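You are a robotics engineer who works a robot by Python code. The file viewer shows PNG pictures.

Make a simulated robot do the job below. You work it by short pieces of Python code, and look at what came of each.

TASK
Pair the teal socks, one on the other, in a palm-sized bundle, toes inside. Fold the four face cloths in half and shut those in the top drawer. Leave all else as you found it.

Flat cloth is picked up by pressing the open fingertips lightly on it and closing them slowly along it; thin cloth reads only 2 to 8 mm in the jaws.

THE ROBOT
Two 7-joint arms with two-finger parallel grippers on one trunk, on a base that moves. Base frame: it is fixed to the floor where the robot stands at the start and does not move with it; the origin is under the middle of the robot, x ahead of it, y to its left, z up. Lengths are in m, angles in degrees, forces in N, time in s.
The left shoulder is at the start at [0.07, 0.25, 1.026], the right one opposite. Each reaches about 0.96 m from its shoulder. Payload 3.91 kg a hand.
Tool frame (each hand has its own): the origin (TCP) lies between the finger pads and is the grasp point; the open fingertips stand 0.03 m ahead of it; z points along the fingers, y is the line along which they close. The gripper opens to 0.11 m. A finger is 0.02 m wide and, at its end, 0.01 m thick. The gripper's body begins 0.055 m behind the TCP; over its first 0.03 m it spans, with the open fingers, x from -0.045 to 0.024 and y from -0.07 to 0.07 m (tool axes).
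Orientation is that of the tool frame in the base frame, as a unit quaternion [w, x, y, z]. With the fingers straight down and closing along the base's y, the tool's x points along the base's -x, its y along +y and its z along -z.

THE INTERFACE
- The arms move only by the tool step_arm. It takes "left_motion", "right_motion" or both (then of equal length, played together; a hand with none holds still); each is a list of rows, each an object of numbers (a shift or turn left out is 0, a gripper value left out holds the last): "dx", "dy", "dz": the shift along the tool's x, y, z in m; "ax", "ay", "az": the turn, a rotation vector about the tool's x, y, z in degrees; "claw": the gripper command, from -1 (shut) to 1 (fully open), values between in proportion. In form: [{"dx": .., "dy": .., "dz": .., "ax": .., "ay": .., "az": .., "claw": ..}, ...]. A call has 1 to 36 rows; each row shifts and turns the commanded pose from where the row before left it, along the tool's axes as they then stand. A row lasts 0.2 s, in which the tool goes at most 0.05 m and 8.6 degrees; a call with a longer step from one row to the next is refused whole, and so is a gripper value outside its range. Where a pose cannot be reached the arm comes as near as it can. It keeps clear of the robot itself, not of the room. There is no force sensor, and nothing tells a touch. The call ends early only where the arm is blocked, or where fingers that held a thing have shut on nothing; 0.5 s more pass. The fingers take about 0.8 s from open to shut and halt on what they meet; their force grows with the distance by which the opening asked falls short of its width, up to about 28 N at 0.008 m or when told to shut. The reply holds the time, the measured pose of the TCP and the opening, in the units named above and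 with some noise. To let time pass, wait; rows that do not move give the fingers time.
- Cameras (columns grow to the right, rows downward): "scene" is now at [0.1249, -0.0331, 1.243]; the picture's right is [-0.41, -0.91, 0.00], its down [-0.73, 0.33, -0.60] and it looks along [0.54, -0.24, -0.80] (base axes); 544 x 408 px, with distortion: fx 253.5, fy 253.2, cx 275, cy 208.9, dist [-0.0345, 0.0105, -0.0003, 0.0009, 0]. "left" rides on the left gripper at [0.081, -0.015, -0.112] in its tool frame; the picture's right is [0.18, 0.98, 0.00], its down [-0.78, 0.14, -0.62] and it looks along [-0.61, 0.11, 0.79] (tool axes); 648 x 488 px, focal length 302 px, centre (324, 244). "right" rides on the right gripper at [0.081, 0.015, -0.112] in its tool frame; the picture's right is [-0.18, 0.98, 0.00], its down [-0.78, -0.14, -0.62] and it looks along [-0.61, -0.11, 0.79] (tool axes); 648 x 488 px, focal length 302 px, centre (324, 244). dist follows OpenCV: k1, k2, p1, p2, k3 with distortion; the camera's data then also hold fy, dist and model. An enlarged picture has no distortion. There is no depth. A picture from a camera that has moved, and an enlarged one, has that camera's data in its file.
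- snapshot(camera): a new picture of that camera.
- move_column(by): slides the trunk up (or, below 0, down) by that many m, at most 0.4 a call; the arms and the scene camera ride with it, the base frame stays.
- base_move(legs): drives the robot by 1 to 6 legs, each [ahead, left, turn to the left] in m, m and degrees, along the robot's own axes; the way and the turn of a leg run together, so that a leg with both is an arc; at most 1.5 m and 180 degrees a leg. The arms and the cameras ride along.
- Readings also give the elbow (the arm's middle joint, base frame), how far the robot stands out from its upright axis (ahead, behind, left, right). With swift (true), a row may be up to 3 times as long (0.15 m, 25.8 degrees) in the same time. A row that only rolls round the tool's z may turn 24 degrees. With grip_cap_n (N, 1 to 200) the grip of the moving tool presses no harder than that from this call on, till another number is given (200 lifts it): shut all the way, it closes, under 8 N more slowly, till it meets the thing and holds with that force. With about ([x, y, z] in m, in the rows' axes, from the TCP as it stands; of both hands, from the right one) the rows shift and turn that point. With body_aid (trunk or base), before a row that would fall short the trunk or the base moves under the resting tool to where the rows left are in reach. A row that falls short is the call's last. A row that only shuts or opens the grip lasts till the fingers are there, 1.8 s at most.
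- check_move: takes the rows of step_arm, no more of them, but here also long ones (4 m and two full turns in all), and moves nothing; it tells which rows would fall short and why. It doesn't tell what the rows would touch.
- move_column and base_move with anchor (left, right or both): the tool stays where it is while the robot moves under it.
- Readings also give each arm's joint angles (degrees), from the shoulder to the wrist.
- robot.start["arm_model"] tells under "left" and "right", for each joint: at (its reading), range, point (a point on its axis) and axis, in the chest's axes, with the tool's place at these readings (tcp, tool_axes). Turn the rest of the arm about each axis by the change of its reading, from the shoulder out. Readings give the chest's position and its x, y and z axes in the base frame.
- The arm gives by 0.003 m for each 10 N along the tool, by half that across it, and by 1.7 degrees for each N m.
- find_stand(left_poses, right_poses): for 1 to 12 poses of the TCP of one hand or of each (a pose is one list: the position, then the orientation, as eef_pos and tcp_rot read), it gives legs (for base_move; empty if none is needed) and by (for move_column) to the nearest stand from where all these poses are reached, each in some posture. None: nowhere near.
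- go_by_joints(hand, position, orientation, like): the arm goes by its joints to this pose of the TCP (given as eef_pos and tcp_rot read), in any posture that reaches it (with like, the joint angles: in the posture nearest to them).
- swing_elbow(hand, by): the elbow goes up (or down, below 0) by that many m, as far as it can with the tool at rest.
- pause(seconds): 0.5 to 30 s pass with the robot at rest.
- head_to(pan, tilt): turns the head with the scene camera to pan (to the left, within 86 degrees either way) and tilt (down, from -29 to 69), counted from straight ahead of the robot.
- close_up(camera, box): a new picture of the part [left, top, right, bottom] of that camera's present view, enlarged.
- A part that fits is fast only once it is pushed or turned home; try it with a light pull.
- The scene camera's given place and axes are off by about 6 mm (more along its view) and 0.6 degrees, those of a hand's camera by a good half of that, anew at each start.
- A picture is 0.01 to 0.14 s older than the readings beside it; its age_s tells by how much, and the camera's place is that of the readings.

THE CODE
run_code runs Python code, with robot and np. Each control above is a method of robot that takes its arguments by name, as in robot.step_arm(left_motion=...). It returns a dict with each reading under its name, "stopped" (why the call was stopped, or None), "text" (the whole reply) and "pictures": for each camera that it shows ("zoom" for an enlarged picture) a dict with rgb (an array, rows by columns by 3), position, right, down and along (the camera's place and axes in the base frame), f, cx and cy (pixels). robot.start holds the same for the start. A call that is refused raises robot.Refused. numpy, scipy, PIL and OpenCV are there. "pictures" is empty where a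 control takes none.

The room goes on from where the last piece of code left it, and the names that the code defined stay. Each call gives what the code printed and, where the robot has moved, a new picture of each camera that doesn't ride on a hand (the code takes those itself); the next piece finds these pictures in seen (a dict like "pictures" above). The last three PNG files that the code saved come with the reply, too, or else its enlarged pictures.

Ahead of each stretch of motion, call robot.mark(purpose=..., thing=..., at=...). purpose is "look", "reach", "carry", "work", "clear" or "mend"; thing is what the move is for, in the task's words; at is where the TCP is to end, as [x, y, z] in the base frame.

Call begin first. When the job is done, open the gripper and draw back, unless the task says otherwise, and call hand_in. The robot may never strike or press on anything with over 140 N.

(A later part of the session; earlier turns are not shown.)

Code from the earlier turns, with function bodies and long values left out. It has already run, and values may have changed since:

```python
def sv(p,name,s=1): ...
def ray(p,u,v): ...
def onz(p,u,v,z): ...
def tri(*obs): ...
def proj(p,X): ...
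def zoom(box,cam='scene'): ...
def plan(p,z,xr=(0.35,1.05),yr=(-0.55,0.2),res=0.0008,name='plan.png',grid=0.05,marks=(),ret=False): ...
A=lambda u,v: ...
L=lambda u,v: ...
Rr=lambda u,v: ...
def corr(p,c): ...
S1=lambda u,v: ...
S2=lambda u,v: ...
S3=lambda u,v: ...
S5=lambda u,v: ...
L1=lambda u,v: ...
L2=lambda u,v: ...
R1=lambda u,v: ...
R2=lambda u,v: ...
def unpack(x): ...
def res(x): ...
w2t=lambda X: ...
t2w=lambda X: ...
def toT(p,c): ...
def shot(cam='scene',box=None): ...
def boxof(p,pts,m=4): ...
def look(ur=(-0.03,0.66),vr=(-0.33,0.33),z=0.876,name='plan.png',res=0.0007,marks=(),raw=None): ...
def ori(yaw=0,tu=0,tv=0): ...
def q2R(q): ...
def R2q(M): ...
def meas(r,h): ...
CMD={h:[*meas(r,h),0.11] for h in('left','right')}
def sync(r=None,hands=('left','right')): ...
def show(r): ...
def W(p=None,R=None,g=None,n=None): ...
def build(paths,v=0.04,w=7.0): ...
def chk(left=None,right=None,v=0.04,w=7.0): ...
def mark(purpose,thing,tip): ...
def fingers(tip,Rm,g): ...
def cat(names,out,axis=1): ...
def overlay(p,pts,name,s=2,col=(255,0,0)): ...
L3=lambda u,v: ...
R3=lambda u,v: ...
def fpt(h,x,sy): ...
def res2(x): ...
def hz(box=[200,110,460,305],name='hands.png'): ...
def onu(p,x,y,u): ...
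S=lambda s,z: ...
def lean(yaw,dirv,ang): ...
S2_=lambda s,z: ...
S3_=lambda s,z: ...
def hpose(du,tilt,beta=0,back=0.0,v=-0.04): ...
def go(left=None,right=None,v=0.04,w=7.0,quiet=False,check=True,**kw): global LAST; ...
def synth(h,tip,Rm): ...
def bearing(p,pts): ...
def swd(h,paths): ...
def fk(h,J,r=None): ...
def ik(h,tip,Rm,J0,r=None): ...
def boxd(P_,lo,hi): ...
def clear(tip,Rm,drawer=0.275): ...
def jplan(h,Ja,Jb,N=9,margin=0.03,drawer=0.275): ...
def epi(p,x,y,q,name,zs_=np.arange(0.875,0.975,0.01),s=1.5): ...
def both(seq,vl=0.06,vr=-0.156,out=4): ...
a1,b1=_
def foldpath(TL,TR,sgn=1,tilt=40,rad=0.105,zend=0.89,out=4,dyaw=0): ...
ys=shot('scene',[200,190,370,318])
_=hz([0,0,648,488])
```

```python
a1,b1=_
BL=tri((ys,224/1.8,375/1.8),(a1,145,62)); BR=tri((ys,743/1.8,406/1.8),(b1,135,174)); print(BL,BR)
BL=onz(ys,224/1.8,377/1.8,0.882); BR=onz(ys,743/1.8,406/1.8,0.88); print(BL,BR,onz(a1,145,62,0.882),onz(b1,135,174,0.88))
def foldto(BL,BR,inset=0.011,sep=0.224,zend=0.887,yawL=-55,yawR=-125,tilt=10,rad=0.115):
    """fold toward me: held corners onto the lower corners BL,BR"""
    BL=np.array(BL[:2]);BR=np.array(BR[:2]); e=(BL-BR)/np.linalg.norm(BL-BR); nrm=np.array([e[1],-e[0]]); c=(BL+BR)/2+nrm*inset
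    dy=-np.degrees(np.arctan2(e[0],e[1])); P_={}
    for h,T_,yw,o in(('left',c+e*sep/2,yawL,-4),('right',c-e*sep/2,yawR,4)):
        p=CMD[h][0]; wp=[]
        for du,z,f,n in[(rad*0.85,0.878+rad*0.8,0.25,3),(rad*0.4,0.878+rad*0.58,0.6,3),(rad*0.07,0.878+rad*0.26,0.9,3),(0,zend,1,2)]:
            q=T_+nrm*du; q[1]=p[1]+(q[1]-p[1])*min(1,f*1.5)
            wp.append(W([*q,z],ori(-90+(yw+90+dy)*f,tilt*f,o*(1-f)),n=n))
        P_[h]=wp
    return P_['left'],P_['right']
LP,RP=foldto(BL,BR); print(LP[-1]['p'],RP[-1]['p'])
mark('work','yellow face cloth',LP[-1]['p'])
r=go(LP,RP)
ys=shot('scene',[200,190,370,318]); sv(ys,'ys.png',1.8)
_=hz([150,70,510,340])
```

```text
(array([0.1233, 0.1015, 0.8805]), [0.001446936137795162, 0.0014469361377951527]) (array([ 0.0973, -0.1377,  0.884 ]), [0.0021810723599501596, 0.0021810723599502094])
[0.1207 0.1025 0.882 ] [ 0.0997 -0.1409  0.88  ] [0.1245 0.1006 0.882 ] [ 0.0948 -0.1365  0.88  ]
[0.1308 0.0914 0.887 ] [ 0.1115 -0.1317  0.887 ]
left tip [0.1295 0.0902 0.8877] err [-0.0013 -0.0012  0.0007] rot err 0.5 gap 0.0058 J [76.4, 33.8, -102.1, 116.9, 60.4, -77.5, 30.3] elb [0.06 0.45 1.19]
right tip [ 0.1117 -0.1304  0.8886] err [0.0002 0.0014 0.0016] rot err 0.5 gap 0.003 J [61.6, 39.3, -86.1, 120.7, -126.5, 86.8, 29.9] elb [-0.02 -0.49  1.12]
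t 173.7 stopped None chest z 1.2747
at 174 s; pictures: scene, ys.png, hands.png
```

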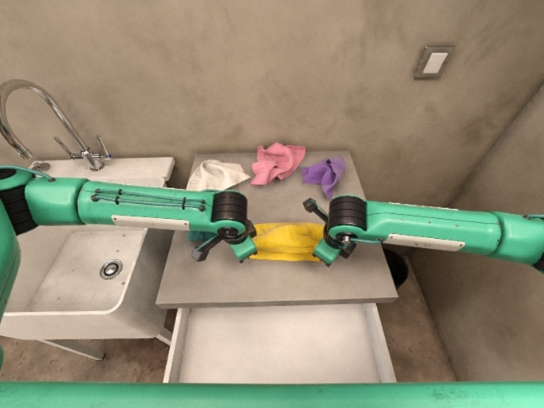

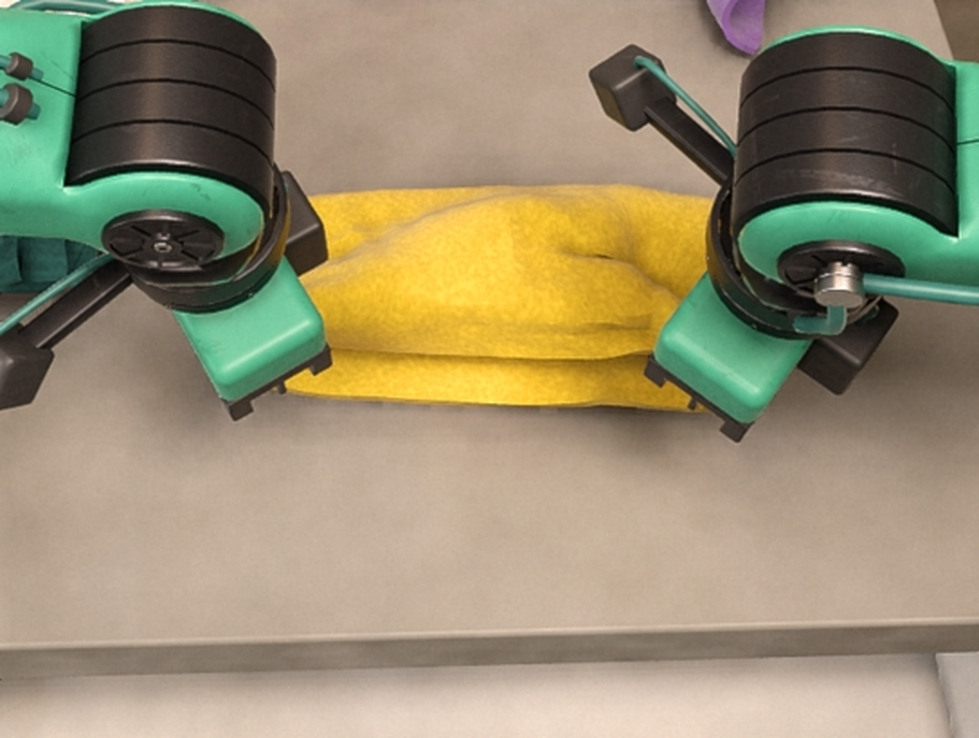

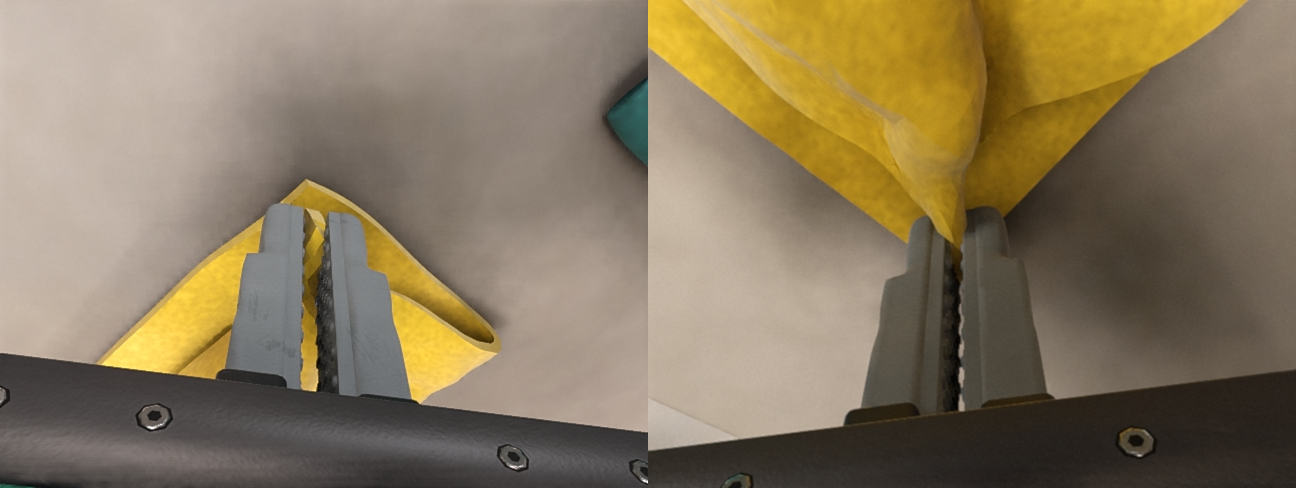

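```python
pL=CMD['left'][0].copy(); pR=CMD['right'][0].copy()
mark('clear','yellow face cloth',[0.23,0.06,0.95])
r=go([W(pL+[-0.010,0.001,0],n=2),W(pL+[-0.012,0.003,0.003],g=0.025,n=2),W(pL+[-0.018,0.01,0.03],n=2),W([0.235,0.065,0.955],ori(-88),0.04)],
     [W(pR+[-0.010,0,0]),W(pR+[-0.012,-0.002,0.003],g=0.025),W(pR+[-0.018,-0.009,0.03]),W([0.225,-0.125,0.955],ori(-95),0.04)])
q1=look((0.05,0.3),(-0.2,0.15),z=0.882,res=0.0004)
_=hz([0,0,648,488])
```

```text
left tip [0.2345 0.065  0.9555] err [-0.0005 -0.      0.0005] rot err 0.5 gap 0.04 J [85.0, 26.2, -97.5, 94.1, 84.9, -80.3, -17.7] elb [0.09 0.4  1.24]
right tip [ 0.2246 -0.1252  0.9571] err [-0.0004 -0.0002  0.0021] rot err 0.2 gap 0.0409 J [74.0, 31.7, -82.6, 97.7, -103.8, 90.5, -21.4] elb [ 0.04 -0.45  1.18]
t 176.9 stopped None chest z 1.2739
at 177 s; pictures: scene, plan.png, hands.png
```

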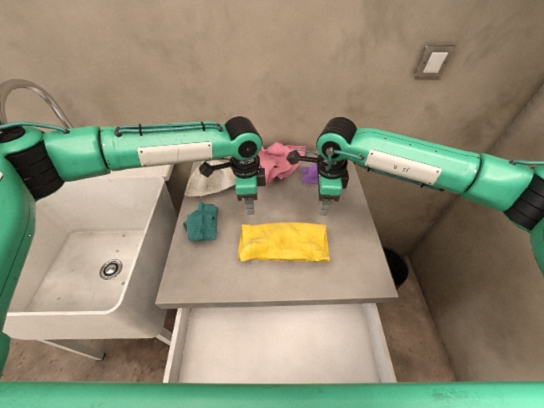

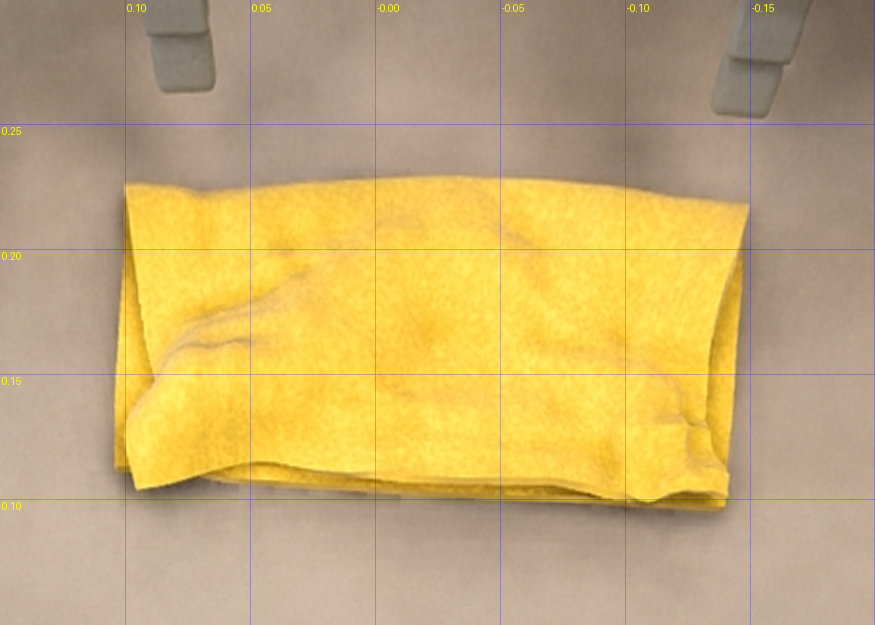

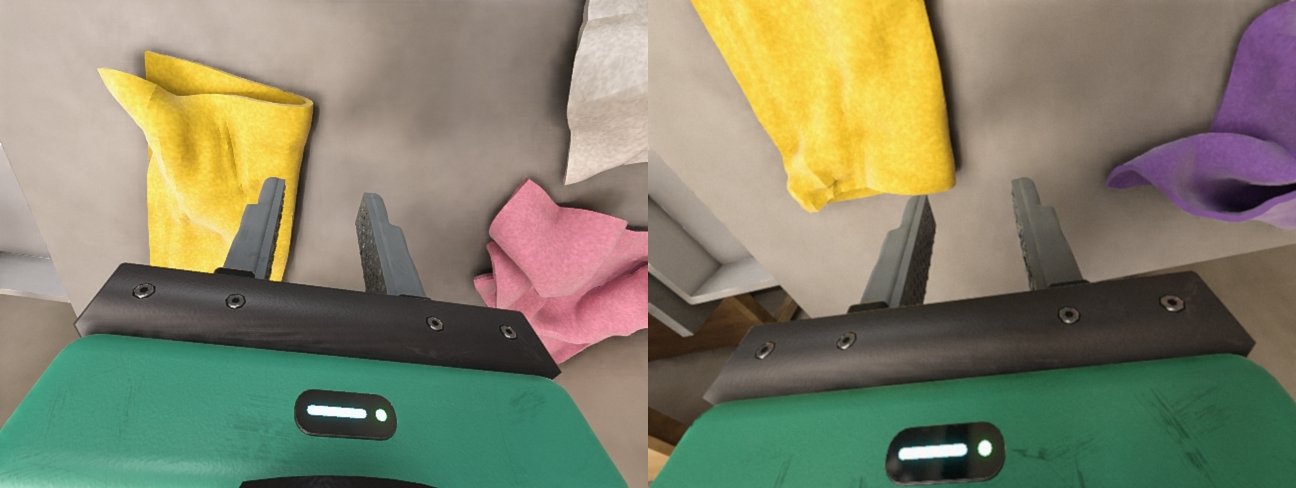

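```python
def grip_fold(eL,eR,gap=0.038,z=0.875):
    """eL,eR: points (u,v) on the far folded edge"""
    eL=np.array(eL);eR=np.array(eR); e=(eL-eR)/np.linalg.norm(eL-eR); nrm=np.array([e[1],-e[0]]); dy=-np.degrees(np.arctan2(e[0],e[1])); o=[]
    for E in(eL,eR):
        c=E+nrm*(0.005-gap/2); Rg=ori(-90+dy,-8)
        o.append([W([*(c+nrm*0.004),0.915],Rg,gap,n=2),W([*c,0.887],n=2),W([*c,z+0.001],n=2),W([*(c-nrm*0.007),z],g=0.016,n=4),W([*(c-nrm*0.008),z],g=0.0,n=2),W(n=1)])
    return o
mark('reach','folded yellow face cloth',[0.205,0.068,0.876])
r=go(*grip_fold((0.221,0.068),(0.219,-0.116)))
_=hz(name='h1.png')
if min(r['left_finger_gap'],r['right_finger_gap'])>0.003:
    mark('carry','folded yellow face cloth',[-0.07,0.092,0.76])
    r=go(*both([(0.18,0.93,0,3),(0.13,0.995,0,3),(0.02,1.0,0,3),(-0.03,0.985,-8,2)],vl=0.085,vr=-0.099,out=3))
    _=hz([0,0,648,488])
```

```text
left tip [0.1996 0.0667 0.8795] err [ 0.0006 -0.0016  0.0045] rot err 0.5 gap 0.0086 J [78.1, 25.1, -99.6, 90.7, 86.6, -78.2, -22.9] elb [0.08 0.4  1.2 ]
right tip [ 0.1983 -0.1145  0.8813] err [0.0013 0.0013 0.0063] rot err 0.6 gap 0.0077 J [68.2, 29.1, -85.4, 92.3, -102.6, 87.9, -27.8] elb [ 0.03 -0.43  1.14]
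t 180.3 stopped None chest z 1.2742
left tip [-0.0308  0.0843  0.987 ] err [-0.0008 -0.0007  0.002 ] rot err 0.5 gap 0.0058 J [84.4, 35.5, -97.9, 135.9, 86.0, -80.5, 11.8] elb [0.06 0.46 1.24]
right tip [-0.0305 -0.0992  0.9856] err [-0.0005 -0.0002  0.0006] rot err 0.5 gap 0.0048 J [69.7, 36.7, -83.2, 135.7, -98.0, 94.0, 6.6] elb [ 0.01 -0.48  1.16]
t 183.6 stopped None chest z 1.2737
at 185 s; pictures: scene, h1.png, hands.png
```

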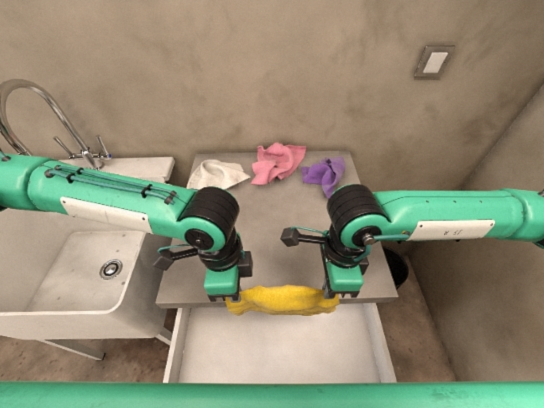

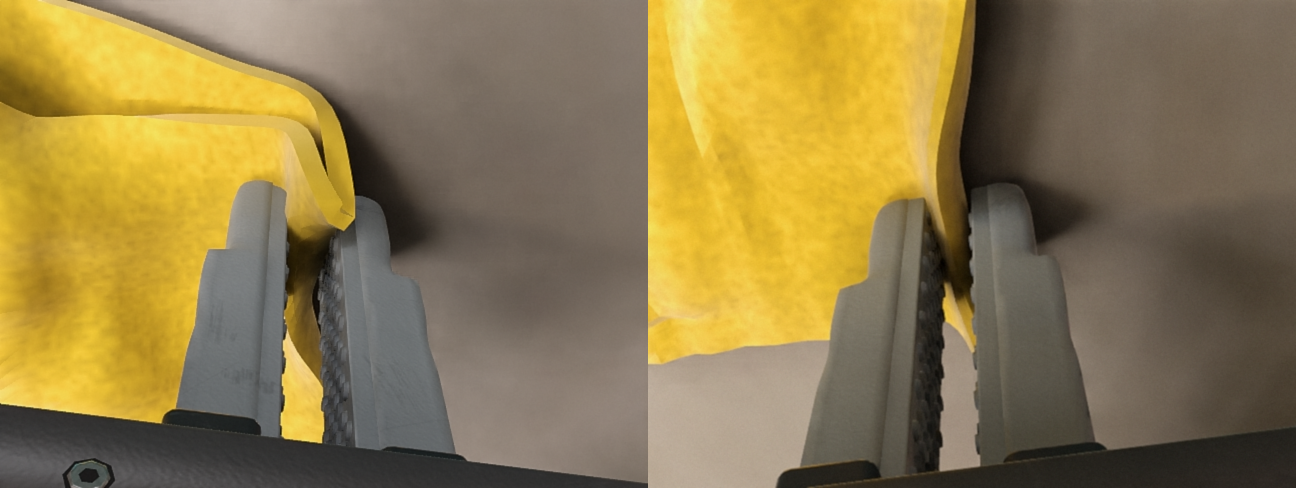

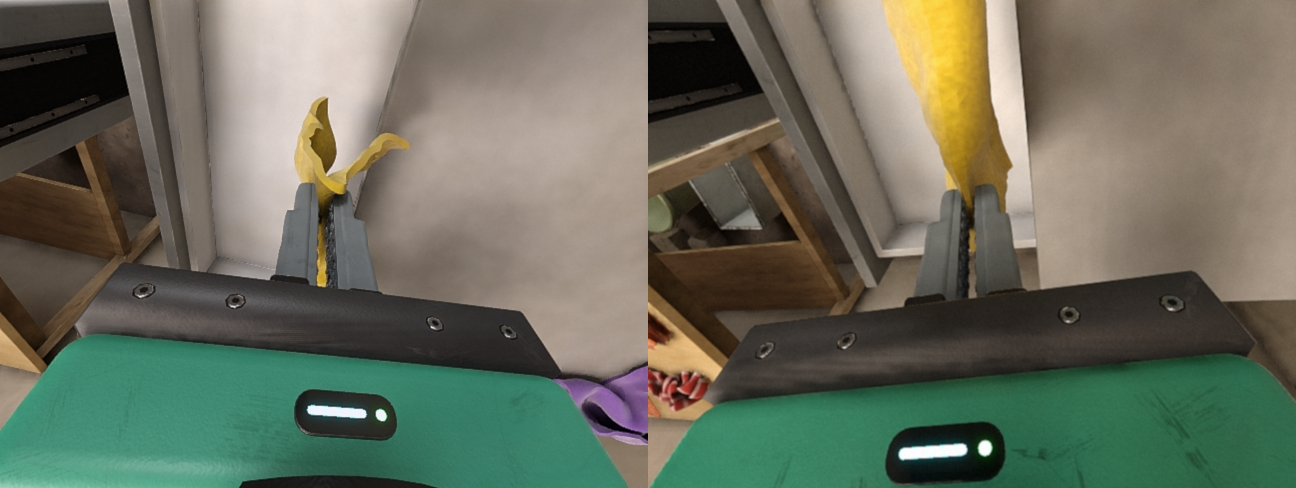

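```python
al=shot('left',[140,180,300,300]); ar=shot('right',[190,170,350,290]); sv(al,'a.png'); sv(ar,'b.png'); cat(['a.png','b.png'],'ab.png')
zs=shot('scene',[155,280,405,395]); sv(zs,'zs.png',2)
```

```text
at 186 s; pictures: ab.png, zs.png
```

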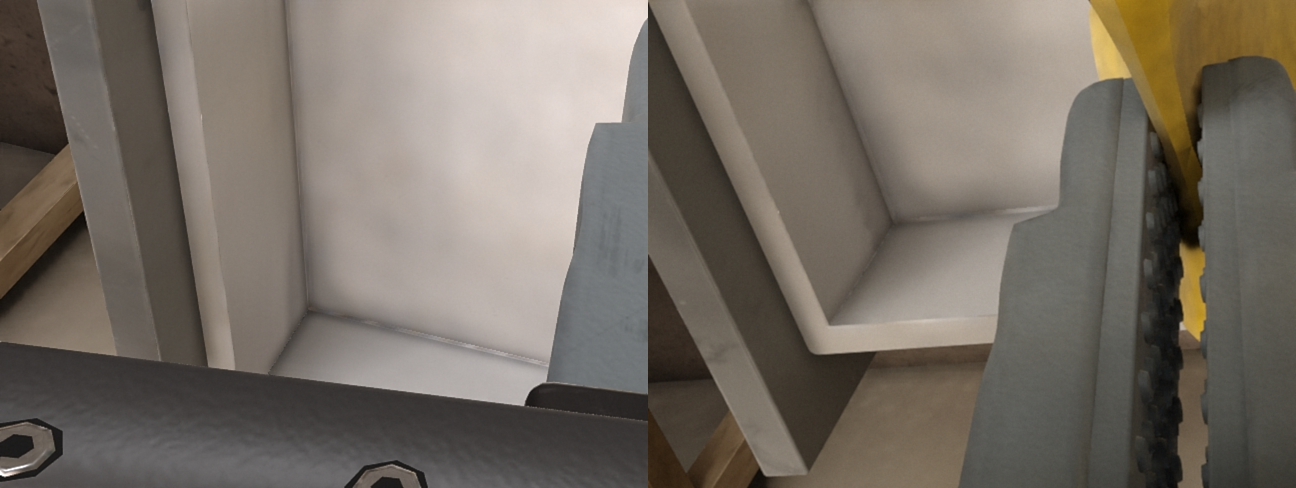

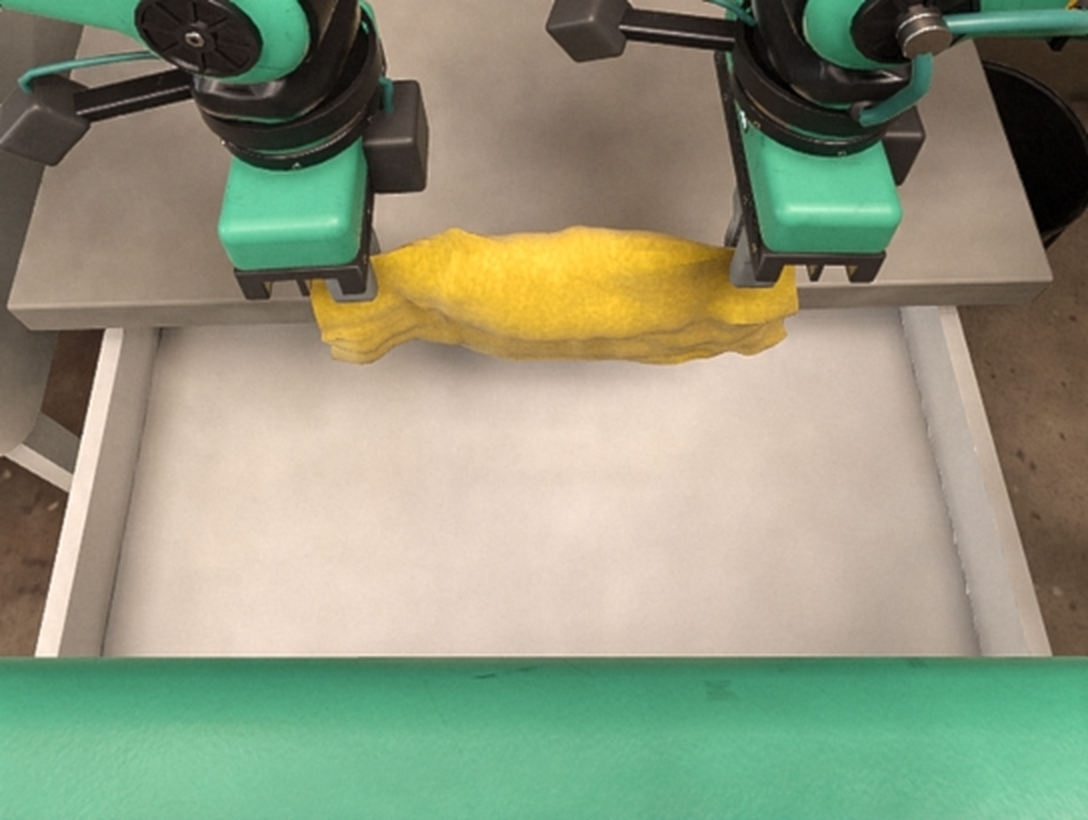

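```python
Cf,e=tri((al,309,308),(ar,892-648,222)); print(Cf,e)
def onv(p,x,y,v_):
    o,d=ray(p,x,y); return o+d*(v_-o[1])/d[1]
print('wall top',onv(ar,830-648,325,Cf[1]),'front top',onu(ar,806-648,474,Cf[0]-0.015),onz(ar,806-648,474,0.835),onz(ar,765-648,475,0.835))
for z in(0.72,0.73,0.74,0.75): print(z,onz(zs,105/2,655/2,z),onz(zs,980/2,655/2,z),onz(zs,160/2,330/2,z),onz(zs,903/2,310/2,z),onz(ar,892-648,222,z),onz(al,309,308,z))
```

```text
[-0.2174 -0.2548  0.7341] [0.0011666544034824734, 0.001166654403482545]
wall top [-0.2177 -0.2548  0.8022] front top [-0.2324 -0.2985  0.8312] [-0.2293 -0.2949  0.835 ] [-0.2453 -0.2946  0.835 ]
0.72 [-0.1522  0.2581  0.72  ] [-0.1647 -0.2554  0.72  ] [0.0347 0.2612 0.72  ] [ 0.0346 -0.2595  0.72  ] [-0.2268 -0.2636  0.72  ] [-0.223  -0.2694  0.72  ]
0.73 [-0.153   0.2548  0.73  ] [-0.1654 -0.252   0.73  ] [0.0314 0.2579 0.73  ] [ 0.0313 -0.2561  0.73  ] [-0.2211 -0.2577  0.73  ] [-0.2181 -0.2584  0.73  ]
0.74 [-0.1539  0.2516  0.74  ] [-0.1661 -0.2485  0.74  ] [0.0281 0.2546 0.74  ] [ 0.028  -0.2526  0.74  ] [-0.2154 -0.2518  0.74  ] [-0.2133 -0.2474  0.74  ]
0.75 [-0.1548  0.2483  0.75  ] [-0.1668 -0.2451  0.75  ] [0.0248 0.2513 0.75  ] [ 0.0248 -0.2492  0.75  ] [-0.2097 -0.2459  0.75  ] [-0.2084 -0.2364  0.75  ]
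at 186 s; pictures: none, as the robot has not moved
```

```python
def stow(vc,half,zf=0.736,hang=0.10):
    seq=[(-0.06,0.955,-18,0.45,3),(-0.065,0.895,-10,0.85,3),(-0.04,zf+hang+0.008,0,1,3),(-0.065,zf+hang*0.68,4,1,3),(-0.11,zf+hang*0.33,10,1,3),(-0.135,zf+0.014,14,1,3)]
    o=[]
    for h,s,ot in(('left',1,-3),('right',-1,3)):
        v0=CMD[h][0][1]; o.append([W([u,v0+(vc+s*half-v0)*f,z],ori(-90,t,ot),n=n) for u,z,t,f,n in seq])
    return o
LP,RP=stow(-0.115,0.092)
print([round(float(clear(x['p'],x['R'],-0.1)[:].min()),3) for x in LP+RP])
mark('carry','folded yellow face cloth',LP[-1]['p'])
r=go(LP,RP)
_=hz([0,0,648,488])
```

```text
[0.064, 0.024, -0.005, 0.012, 0.034, 0.047, 0.064, 0.024, -0.005, 0.011, 0.036, 0.048]
Traceback (most recent call last):
  File "code82", line 11, in <module>
    r=go(LP,RP)
  File "code54", line 11, in go
    if 'every row is in reach' not in x: raise RuntimeError('not moved (rows %d..): '%i+x)
                                         ^^^^^^^^^^^^^^^^^^^^^^^^^^^^^^^^^^^^^^^^^^^^^^^^^
RuntimeError: not moved (rows 0..): right hand would fall short: row 16, 17, 18 (row 16: joint 5 at its end (1 is at the shoulder); short by 0.008 m and 1.0 degrees; another posture of the arm reaches the last pose; with body_aid the robot looks for a place from which the rows are in reach)
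at 186 s; pictures: scene
```

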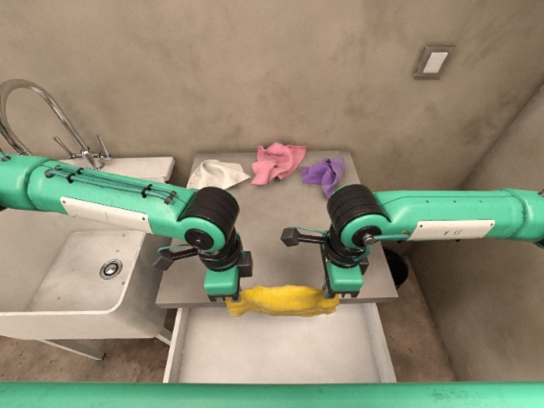

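```python
def stow(vc,half,zf=0.736,hang=0.10,tend=8,outL=3,outR=3,uend=-0.135):
    seq=[(-0.06,0.955,-18,0.45,3),(-0.065,0.895,-10,0.85,3),(uend+0.095,zf+hang+0.008,0,1,3),(uend+0.07,zf+hang*0.68,tend*0.3,1,3),(uend+0.025,zf+hang*0.33,tend*0.7,1,3),(uend,zf+0.014,tend,1,3)]
    o=[]
    for h,s,ot in(('left',1,-outL),('right',-1,outR)):
        v0=CMD[h][0][1]; o.append([W([u,v0+(vc+s*half-v0)*f,z],ori(-90,t,ot),n=n) for u,z,t,f,n in seq])
    return o
for vc,te,oR in[(-0.115,8,3),(-0.115,0,3),(-0.115,8,-5),(-0.115,8,12),(0.115,8,3),(0.115,0,3)]:
    print(vc,te,oR,end=' '); chk(*stow(vc,0.092,tend=te,outR=oR))
```

```text
-0.115 8 3 18 rows: every row is in reach
-0.115 0 3 18 rows: every row is in reach
-0.115 8 -5 18 rows: every row is in reach
-0.115 8 12 18 rows: every row is in reach
0.115 8 3 18 rows: every row is in reach
0.115 0 3 18 rows: every row is in reach
at 186 s; pictures: scene
```

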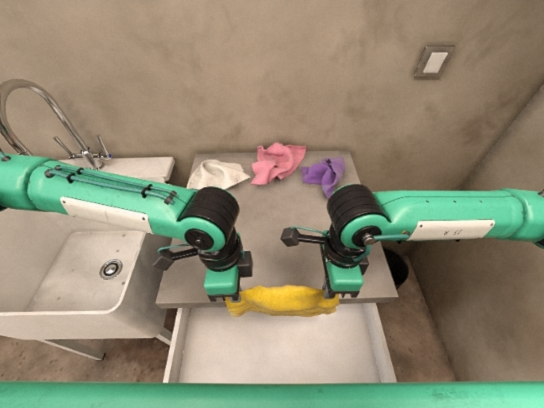

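```python
LP,RP=stow(-0.115,0.092,tend=5,uend=-0.13)
r=go(LP,RP)
_=hz([0,0,648,488])
```

```text
left tip [-0.1309 -0.0247  0.7519] err [-0.0009 -0.0017  0.0019] rot err 0.5 gap 0.005 J [58.5, 8.4, -122.0, 119.5, 38.0, -78.9, 37.9] elb [0.05 0.29 1.06]
right tip [-0.1302 -0.2065  0.7507] err [-0.0002  0.0005  0.0007] rot err 0.4 gap 0.0044 J [37.2, 56.2, -103.6, 134.2, -158.9, 72.2, 1.3] elb [-0.16 -0.57  1.08]
t 190.1 stopped None chest z 1.2747
at 191 s; pictures: scene, hands.png
```

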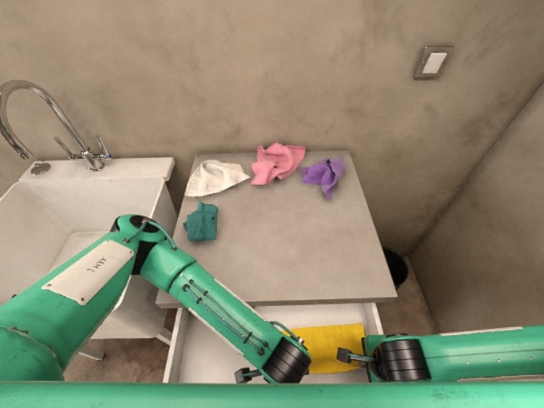

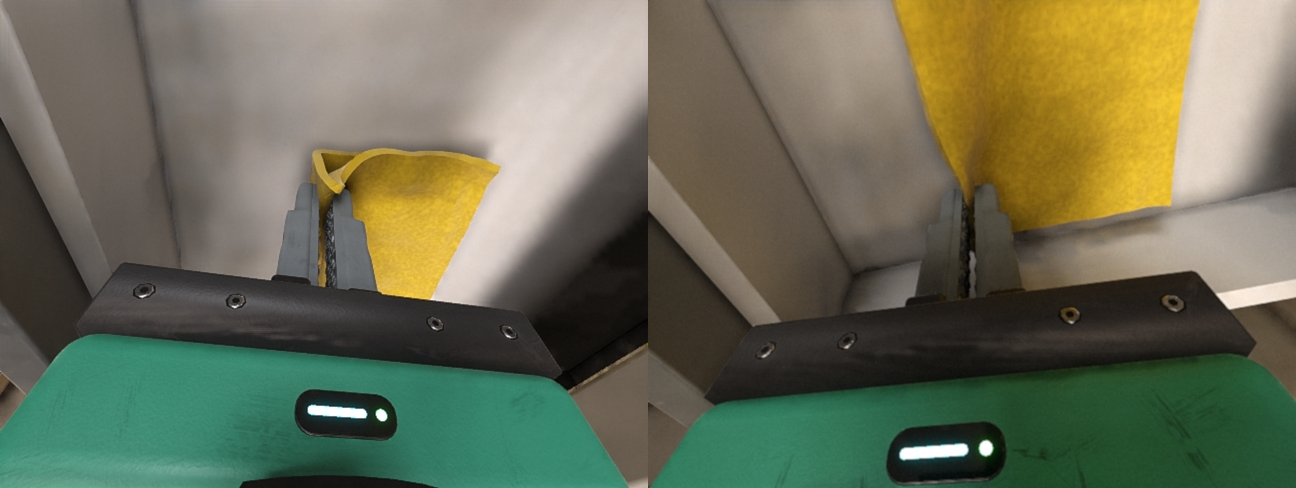

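```python
def unstow(zup=0.87):
    o=[]
    for h,ot in(('left',-3),('right',3)):
        p=CMD[h][0].copy()
        o.append([W(p+[-0.004,0,0.004],g=0.026,n=2),W(p+[-0.012,0,0.035],ori(-90,0,ot),n=2),W([-0.1,p[1]+(0.02 if h=='left' else 0.04),zup],ori(-90,-8,ot),0.04,n=4)])
    return o
mark('clear','folded yellow face cloth',[-0.1,0.0,0.87])
r=go(*unstow())
a1,b1=hz([0,0,648,488])
plan(b1,0.742,(-0.22,0.04),(-0.27,0.05),0.0005,'a.png'); plan(a1,0.742,(-0.22,0.04),(-0.27,0.05),0.0005,'b.png'); cat(['b.png','a.png'],'ab.png')
```

```text
left tip [-0.1013 -0.0043  0.8719] err [-0.0013 -0.0013  0.0019] rot err 0.5 gap 0.04 J [69.9, 16.9, -108.0, 128.7, 65.5, -77.9, 27.3] elb [0.08 0.34 1.14]
right tip [-0.1011 -0.1664  0.8715] err [-0.0011  0.0006  0.0015] rot err 0.2 gap 0.0404 J [52.8, 50.2, -92.9, 140.9, -121.7, 86.1, 0.0] elb [-0.09 -0.55  1.11]
t 193.7 stopped None chest z 1.2742
at 194 s; pictures: scene, hands.png, ab.png
```

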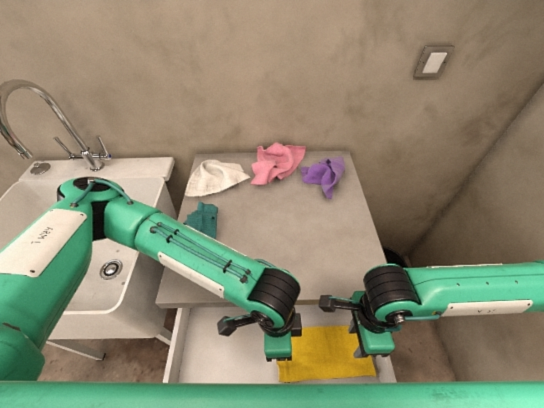

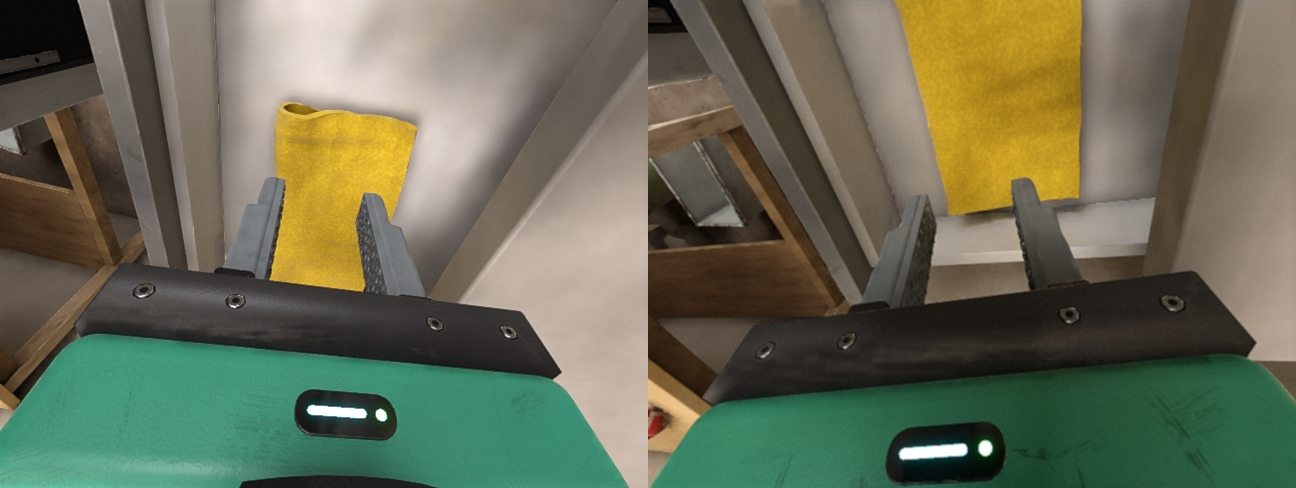

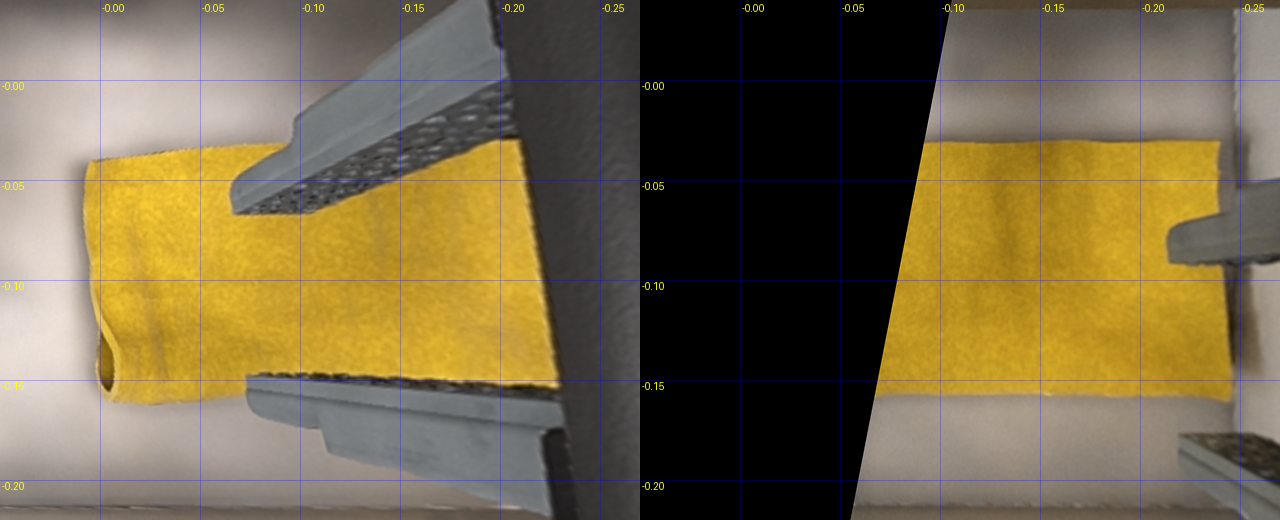

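```python
az=shot('left',[265,70,430,160]); sv(az,'az.png',1.5)
zp=shot('scene',[292,148,356,205]); sv(zp,'a.png',1.3)
zk=shot('scene',[243,136,313,192]); sv(zk,'b.png',1.3); cat(['b.png','a.png'],'ab.png')
zw=shot('scene',[180,150,255,205]); sv(zw,'w.png',1.6)
```

```text
at 194 s; pictures: az.png, ab.png, w.png
```

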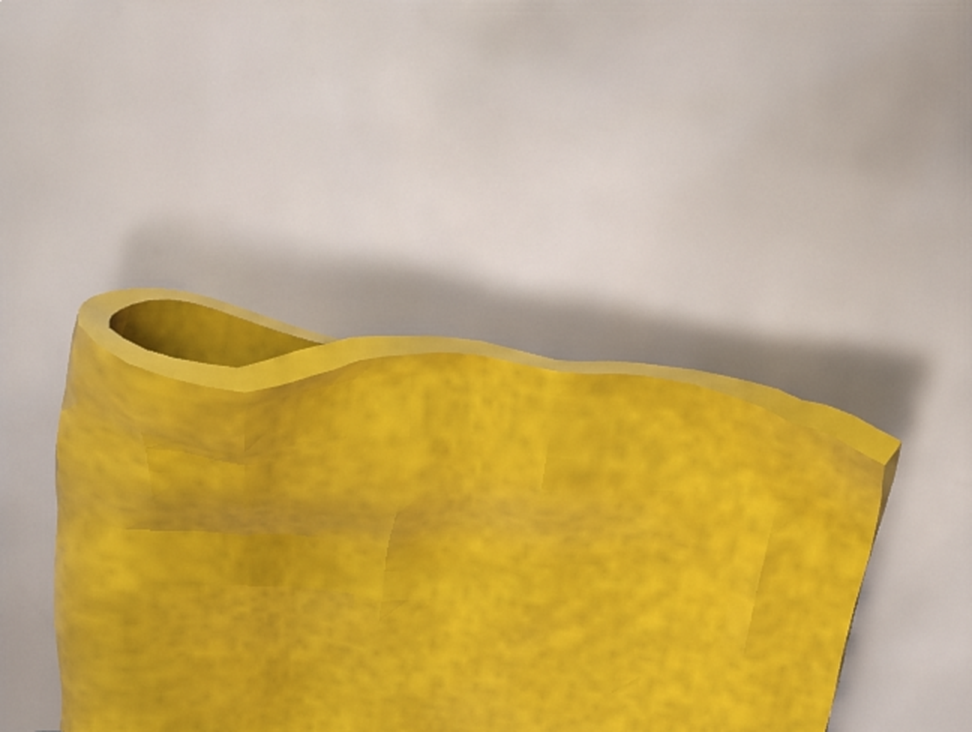

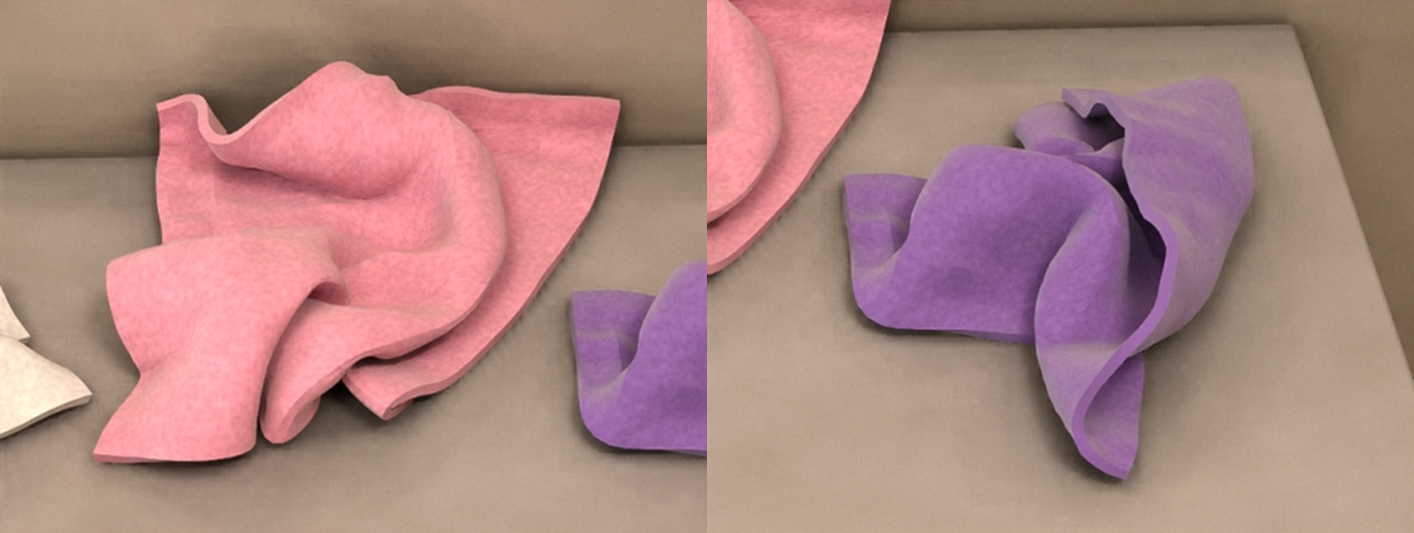

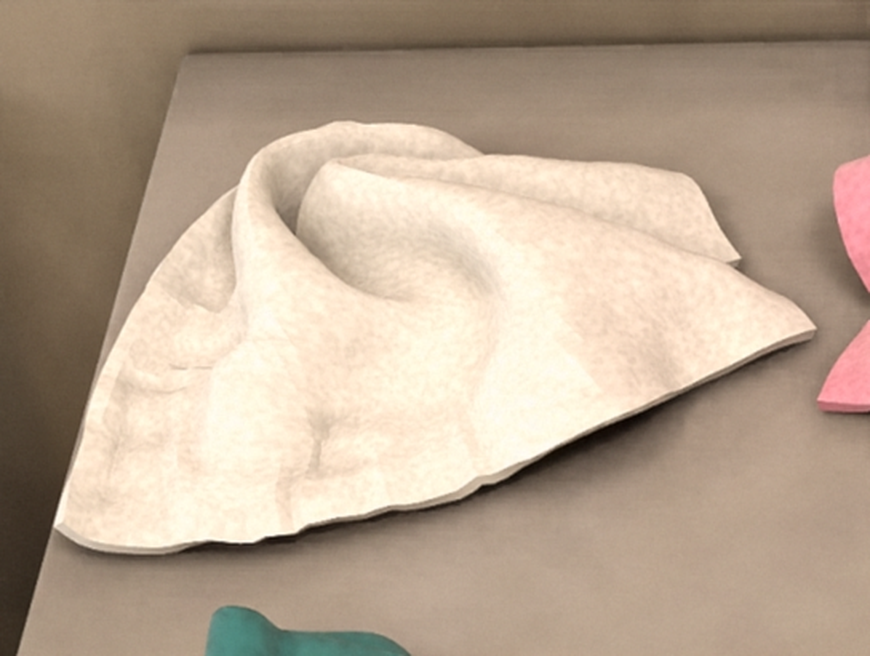

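```python
print(onz(zp,(1128-707)/1.3,478/1.3,0.878),onz(zp,(845-707)/1.3,178/1.3,0.88))
mark('reach','purple face cloth',[0.335,-0.178,0.877])
r=go(left=[W([-0.04,0.02,0.935],ori(-90,-15,-3),n=2),W([0.12,0.06,0.99],ori(-80,0,-3)),W([0.25,0.07,1.02],ori(-50,5),0.06)],
     right=[W([-0.04,-0.16,0.935],ori(-95,-15,3)),W([0.15,-0.17,0.98],ori(-130)),W([0.305,-0.178,0.955],ori(-178,8),0.06)])
a1,b1=hz([0,0,648,488])
zp=shot('scene',[292,148,356,205]); sv(zp,'a.png',1.3)
bz=shot('right',[220,60,460,240]); sv(bz,'b.png',1.1); cat(['a.png','b.png'],'ab.png')
```

```text
[ 0.3203 -0.1842  0.878 ] [ 0.4776 -0.0995  0.88  ]
left tip [0.2495 0.071  1.02  ] err [-0.0005  0.001  -0.    ] rot err 0.5 gap 0.06 J [89.6, 27.8, -94.1, 96.8, 84.6, -84.0, 21.2] elb [0.08 0.41 1.27]
right tip [ 0.3049 -0.1777  0.9569] err [-0.0001  0.0003  0.0019] rot err 0.2 gap 0.0604 J [69.7, 33.0, -74.3, 89.2, -113.6, 88.8, 49.9] elb [ 0.03 -0.46  1.16]
t 197.6 stopped None chest z 1.2735
at 198 s; pictures: scene, hands.png, ab.png
```

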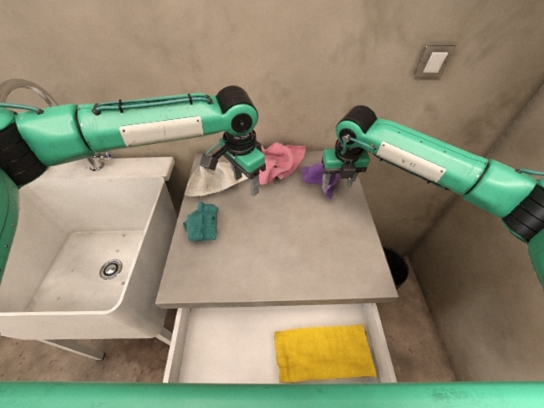

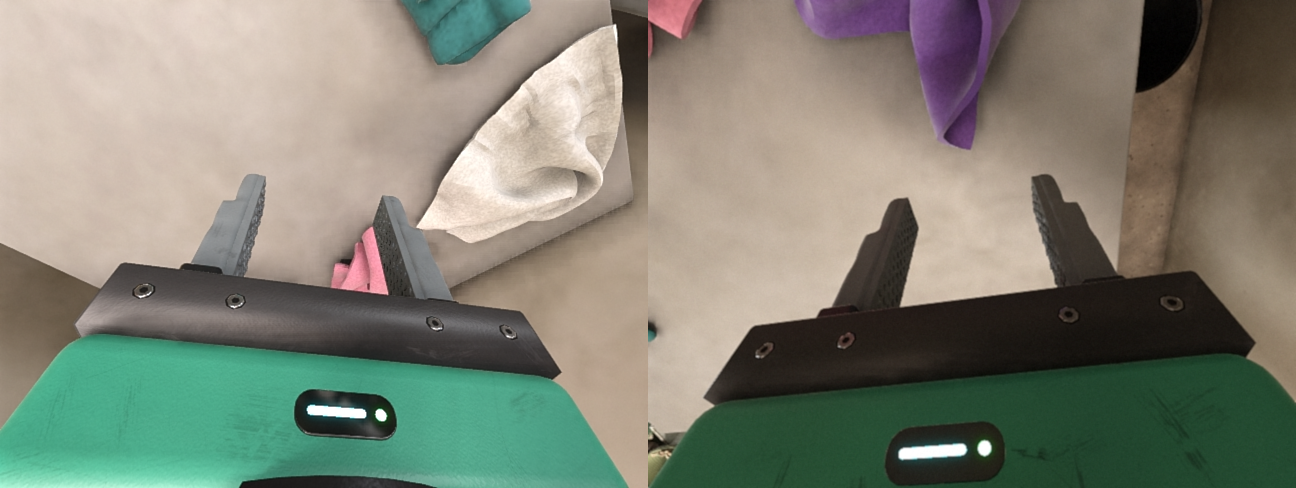

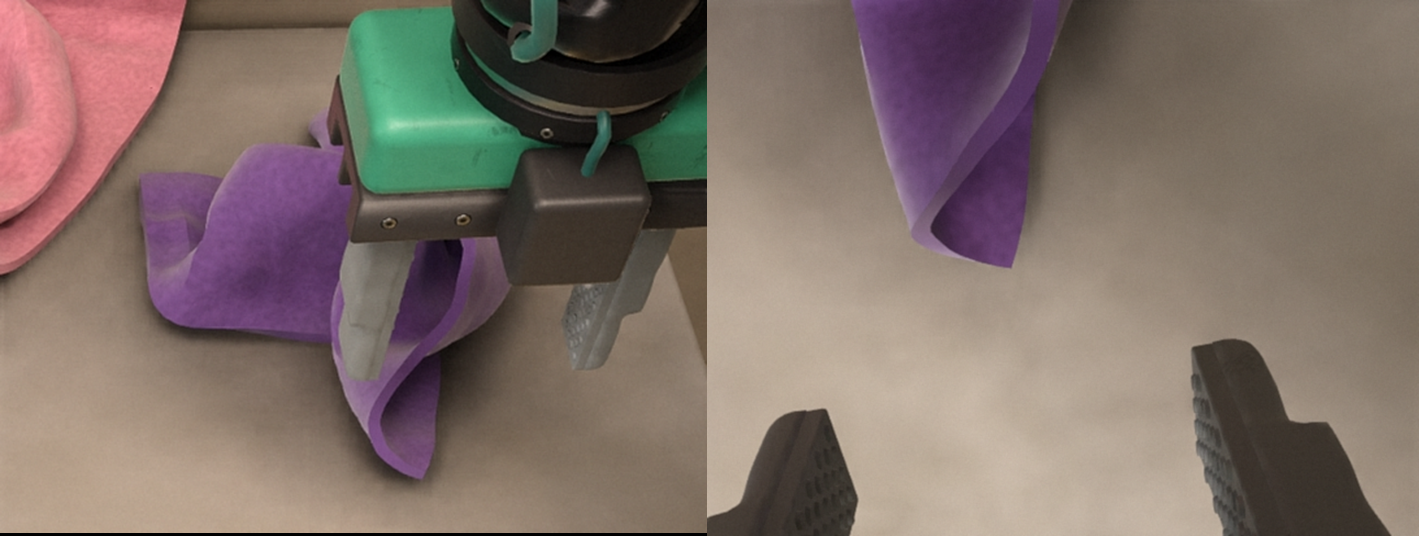

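```python
U1,e=tri((zp,421/1.3,478/1.3),(bz,305/1.1,267/1.1)); print(U1,e,tri((zp,372/1.3,425/1.3),(bz,205/1.1,232/1.1)))
g=np.array([U1[0]+0.016,U1[1]+0.007]); Rg=ori(-178,8)
r=go(right=[W([*(g-[0.005,0]),0.91],Rg,0.05,n=2),W([*g,0.887],n=2),W([*g,0.878],n=1),W(g=0.012,n=5),W(g=0.0,n=2),W(n=1)])
b=shot('right',[200,110,460,305]); sv(b,'a.png')
if r['right_finger_gap']>0.002:
    mark('work','purple face cloth',[0.12,-0.19,0.95])
    r=go(right=[W([g[0]-0.03,-0.18,0.93],ori(-172,5),n=3),W([0.22,-0.19,0.975],ori(-160),n=3),W([0.11,-0.2,0.945],ori(-145),n=4)])
    zp=shot('scene',[260,160,400,280]); sv(zp,'b.png',1.3); cat(['a.png','b.png'],'ab.png')
```

```text
[ 0.3153 -0.1789  0.8844] [0.0020176733757742995, 0.0020176733757743025] (array([ 0.3284, -0.1606,  0.8985]), [0.003501608859792512, 0.003501608859792533])
left tip [0.2496 0.0707 1.0199] err [-0.0004  0.0007 -0.0001] rot err 0.4 gap 0.06 J [89.6, 27.8, -94.1, 96.9, 84.6, -84.0, 21.2] elb [0.09 0.41 1.27]
right tip [ 0.3317 -0.1727  0.8804] err [ 0.0004 -0.0007  0.0024] rot err 0.5 gap 0.003 J [65.6, 28.5, -76.8, 78.9, -117.6, 81.4, 46.0] elb [ 0.03 -0.43  1.13]
t 201.7 stopped None chest z 1.2734
left tip [0.2502 0.0704 1.02  ] err [ 0.0002  0.0004 -0.    ] rot err 0.4 gap 0.06 J [89.4, 27.7, -94.2, 96.7, 84.5, -83.9, 21.1] elb [0.09 0.41 1.27]
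right tip [ 0.1094 -0.2008  0.9465] err [-0.0006 -0.0008  0.0015] rot err 0.3 gap 0.0029 J [65.0, 48.3, -78.0, 120.7, -107.9, 92.3, 34.2] elb [-0.05 -0.54  1.16]
t 204.3 stopped None chest z 1.2749
at 204 s; pictures: scene, ab.png
```

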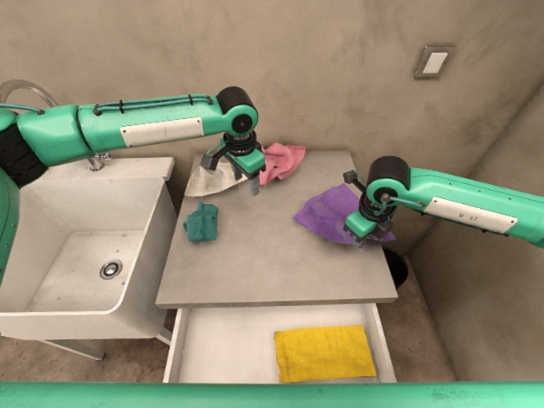

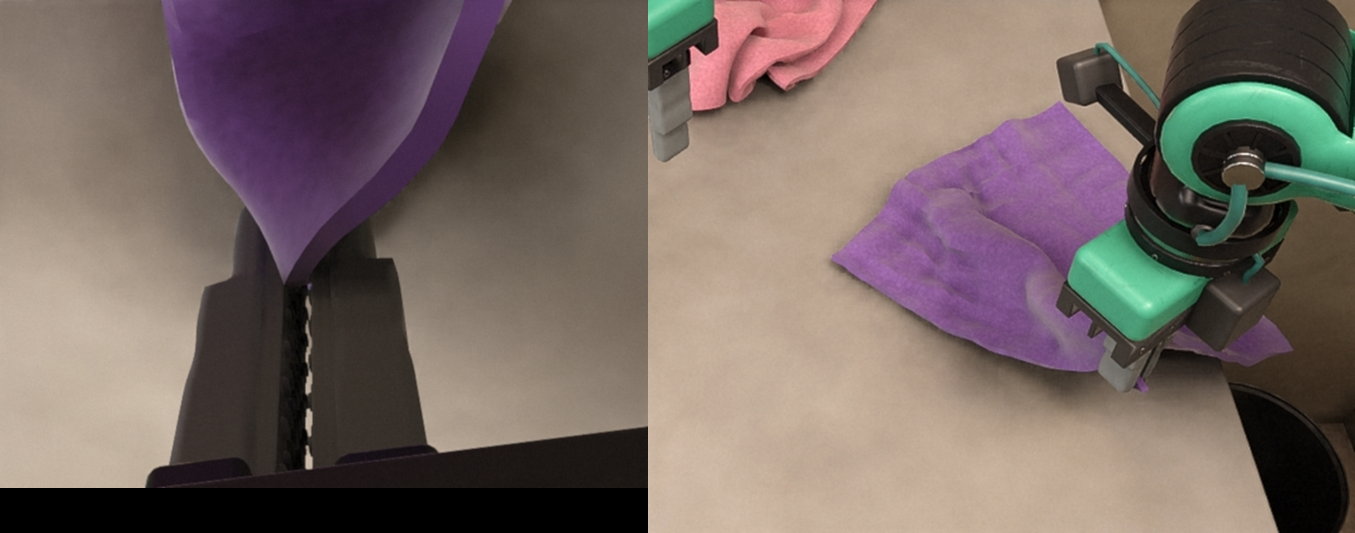

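```python
def corner(p,tip,e1,e2,s=1,z=0.879):
    T_=onz(p,tip[0]/s,tip[1]/s,z); E=[onz(p,e[0]/s,e[1]/s,z)-T_ for e in(e1,e2)]; E=[x/np.linalg.norm(x) for x in E]
    d=E[0]+E[1]; d/=np.linalg.norm(d); print('tip',T_,'diag',d,'angle %.0f'%np.degrees(np.arccos(E[0]@E[1])),'yaw(x to tip) %.0f'%np.degrees(np.arctan2(d[1],d[0]))); return T_,d
T_,d=corner(zp,(832-648,259),(875-648,222),(875-648,290),1.3)
yawg=np.degrees(np.arctan2(d[1],d[0])); Rg=ori(yawg); g=(T_+d*0.017)[:2]
mark('reach','purple face cloth',[*g,0.876])
r=go(left=[W([*(g-d[:2]*0.02),0.96],Rg,0.064),W([*g,0.915],n=3)])
a1=shot('left'); overlay(a1,fingers([*g,0.876],Rg,0.064),'a.png',1.5)
```

```text
tip [ 0.2461 -0.0507  0.879 ] diag [-0.0038 -1.      0.    ] angle 89 yaw(x to tip) -90
left tip [ 0.2454 -0.0682  0.9149] err [-0.0006 -0.0005 -0.0001] rot err 0.2 gap 0.063 J [80.7, 7.2, -97.5, 76.7, 82.8, -79.3, -17.8] elb [0.11 0.27 1.21]
right tip [ 0.1092 -0.2013  0.9468] err [-0.0008 -0.0013  0.0018] rot err 0.3 gap 0.0029 J [65.1, 48.3, -77.9, 120.8, -107.8, 92.4, 34.3] elb [-0.05 -0.54  1.16]
t 206.9 stopped None chest z 1.2738
at 207 s; pictures: scene, a.png
```

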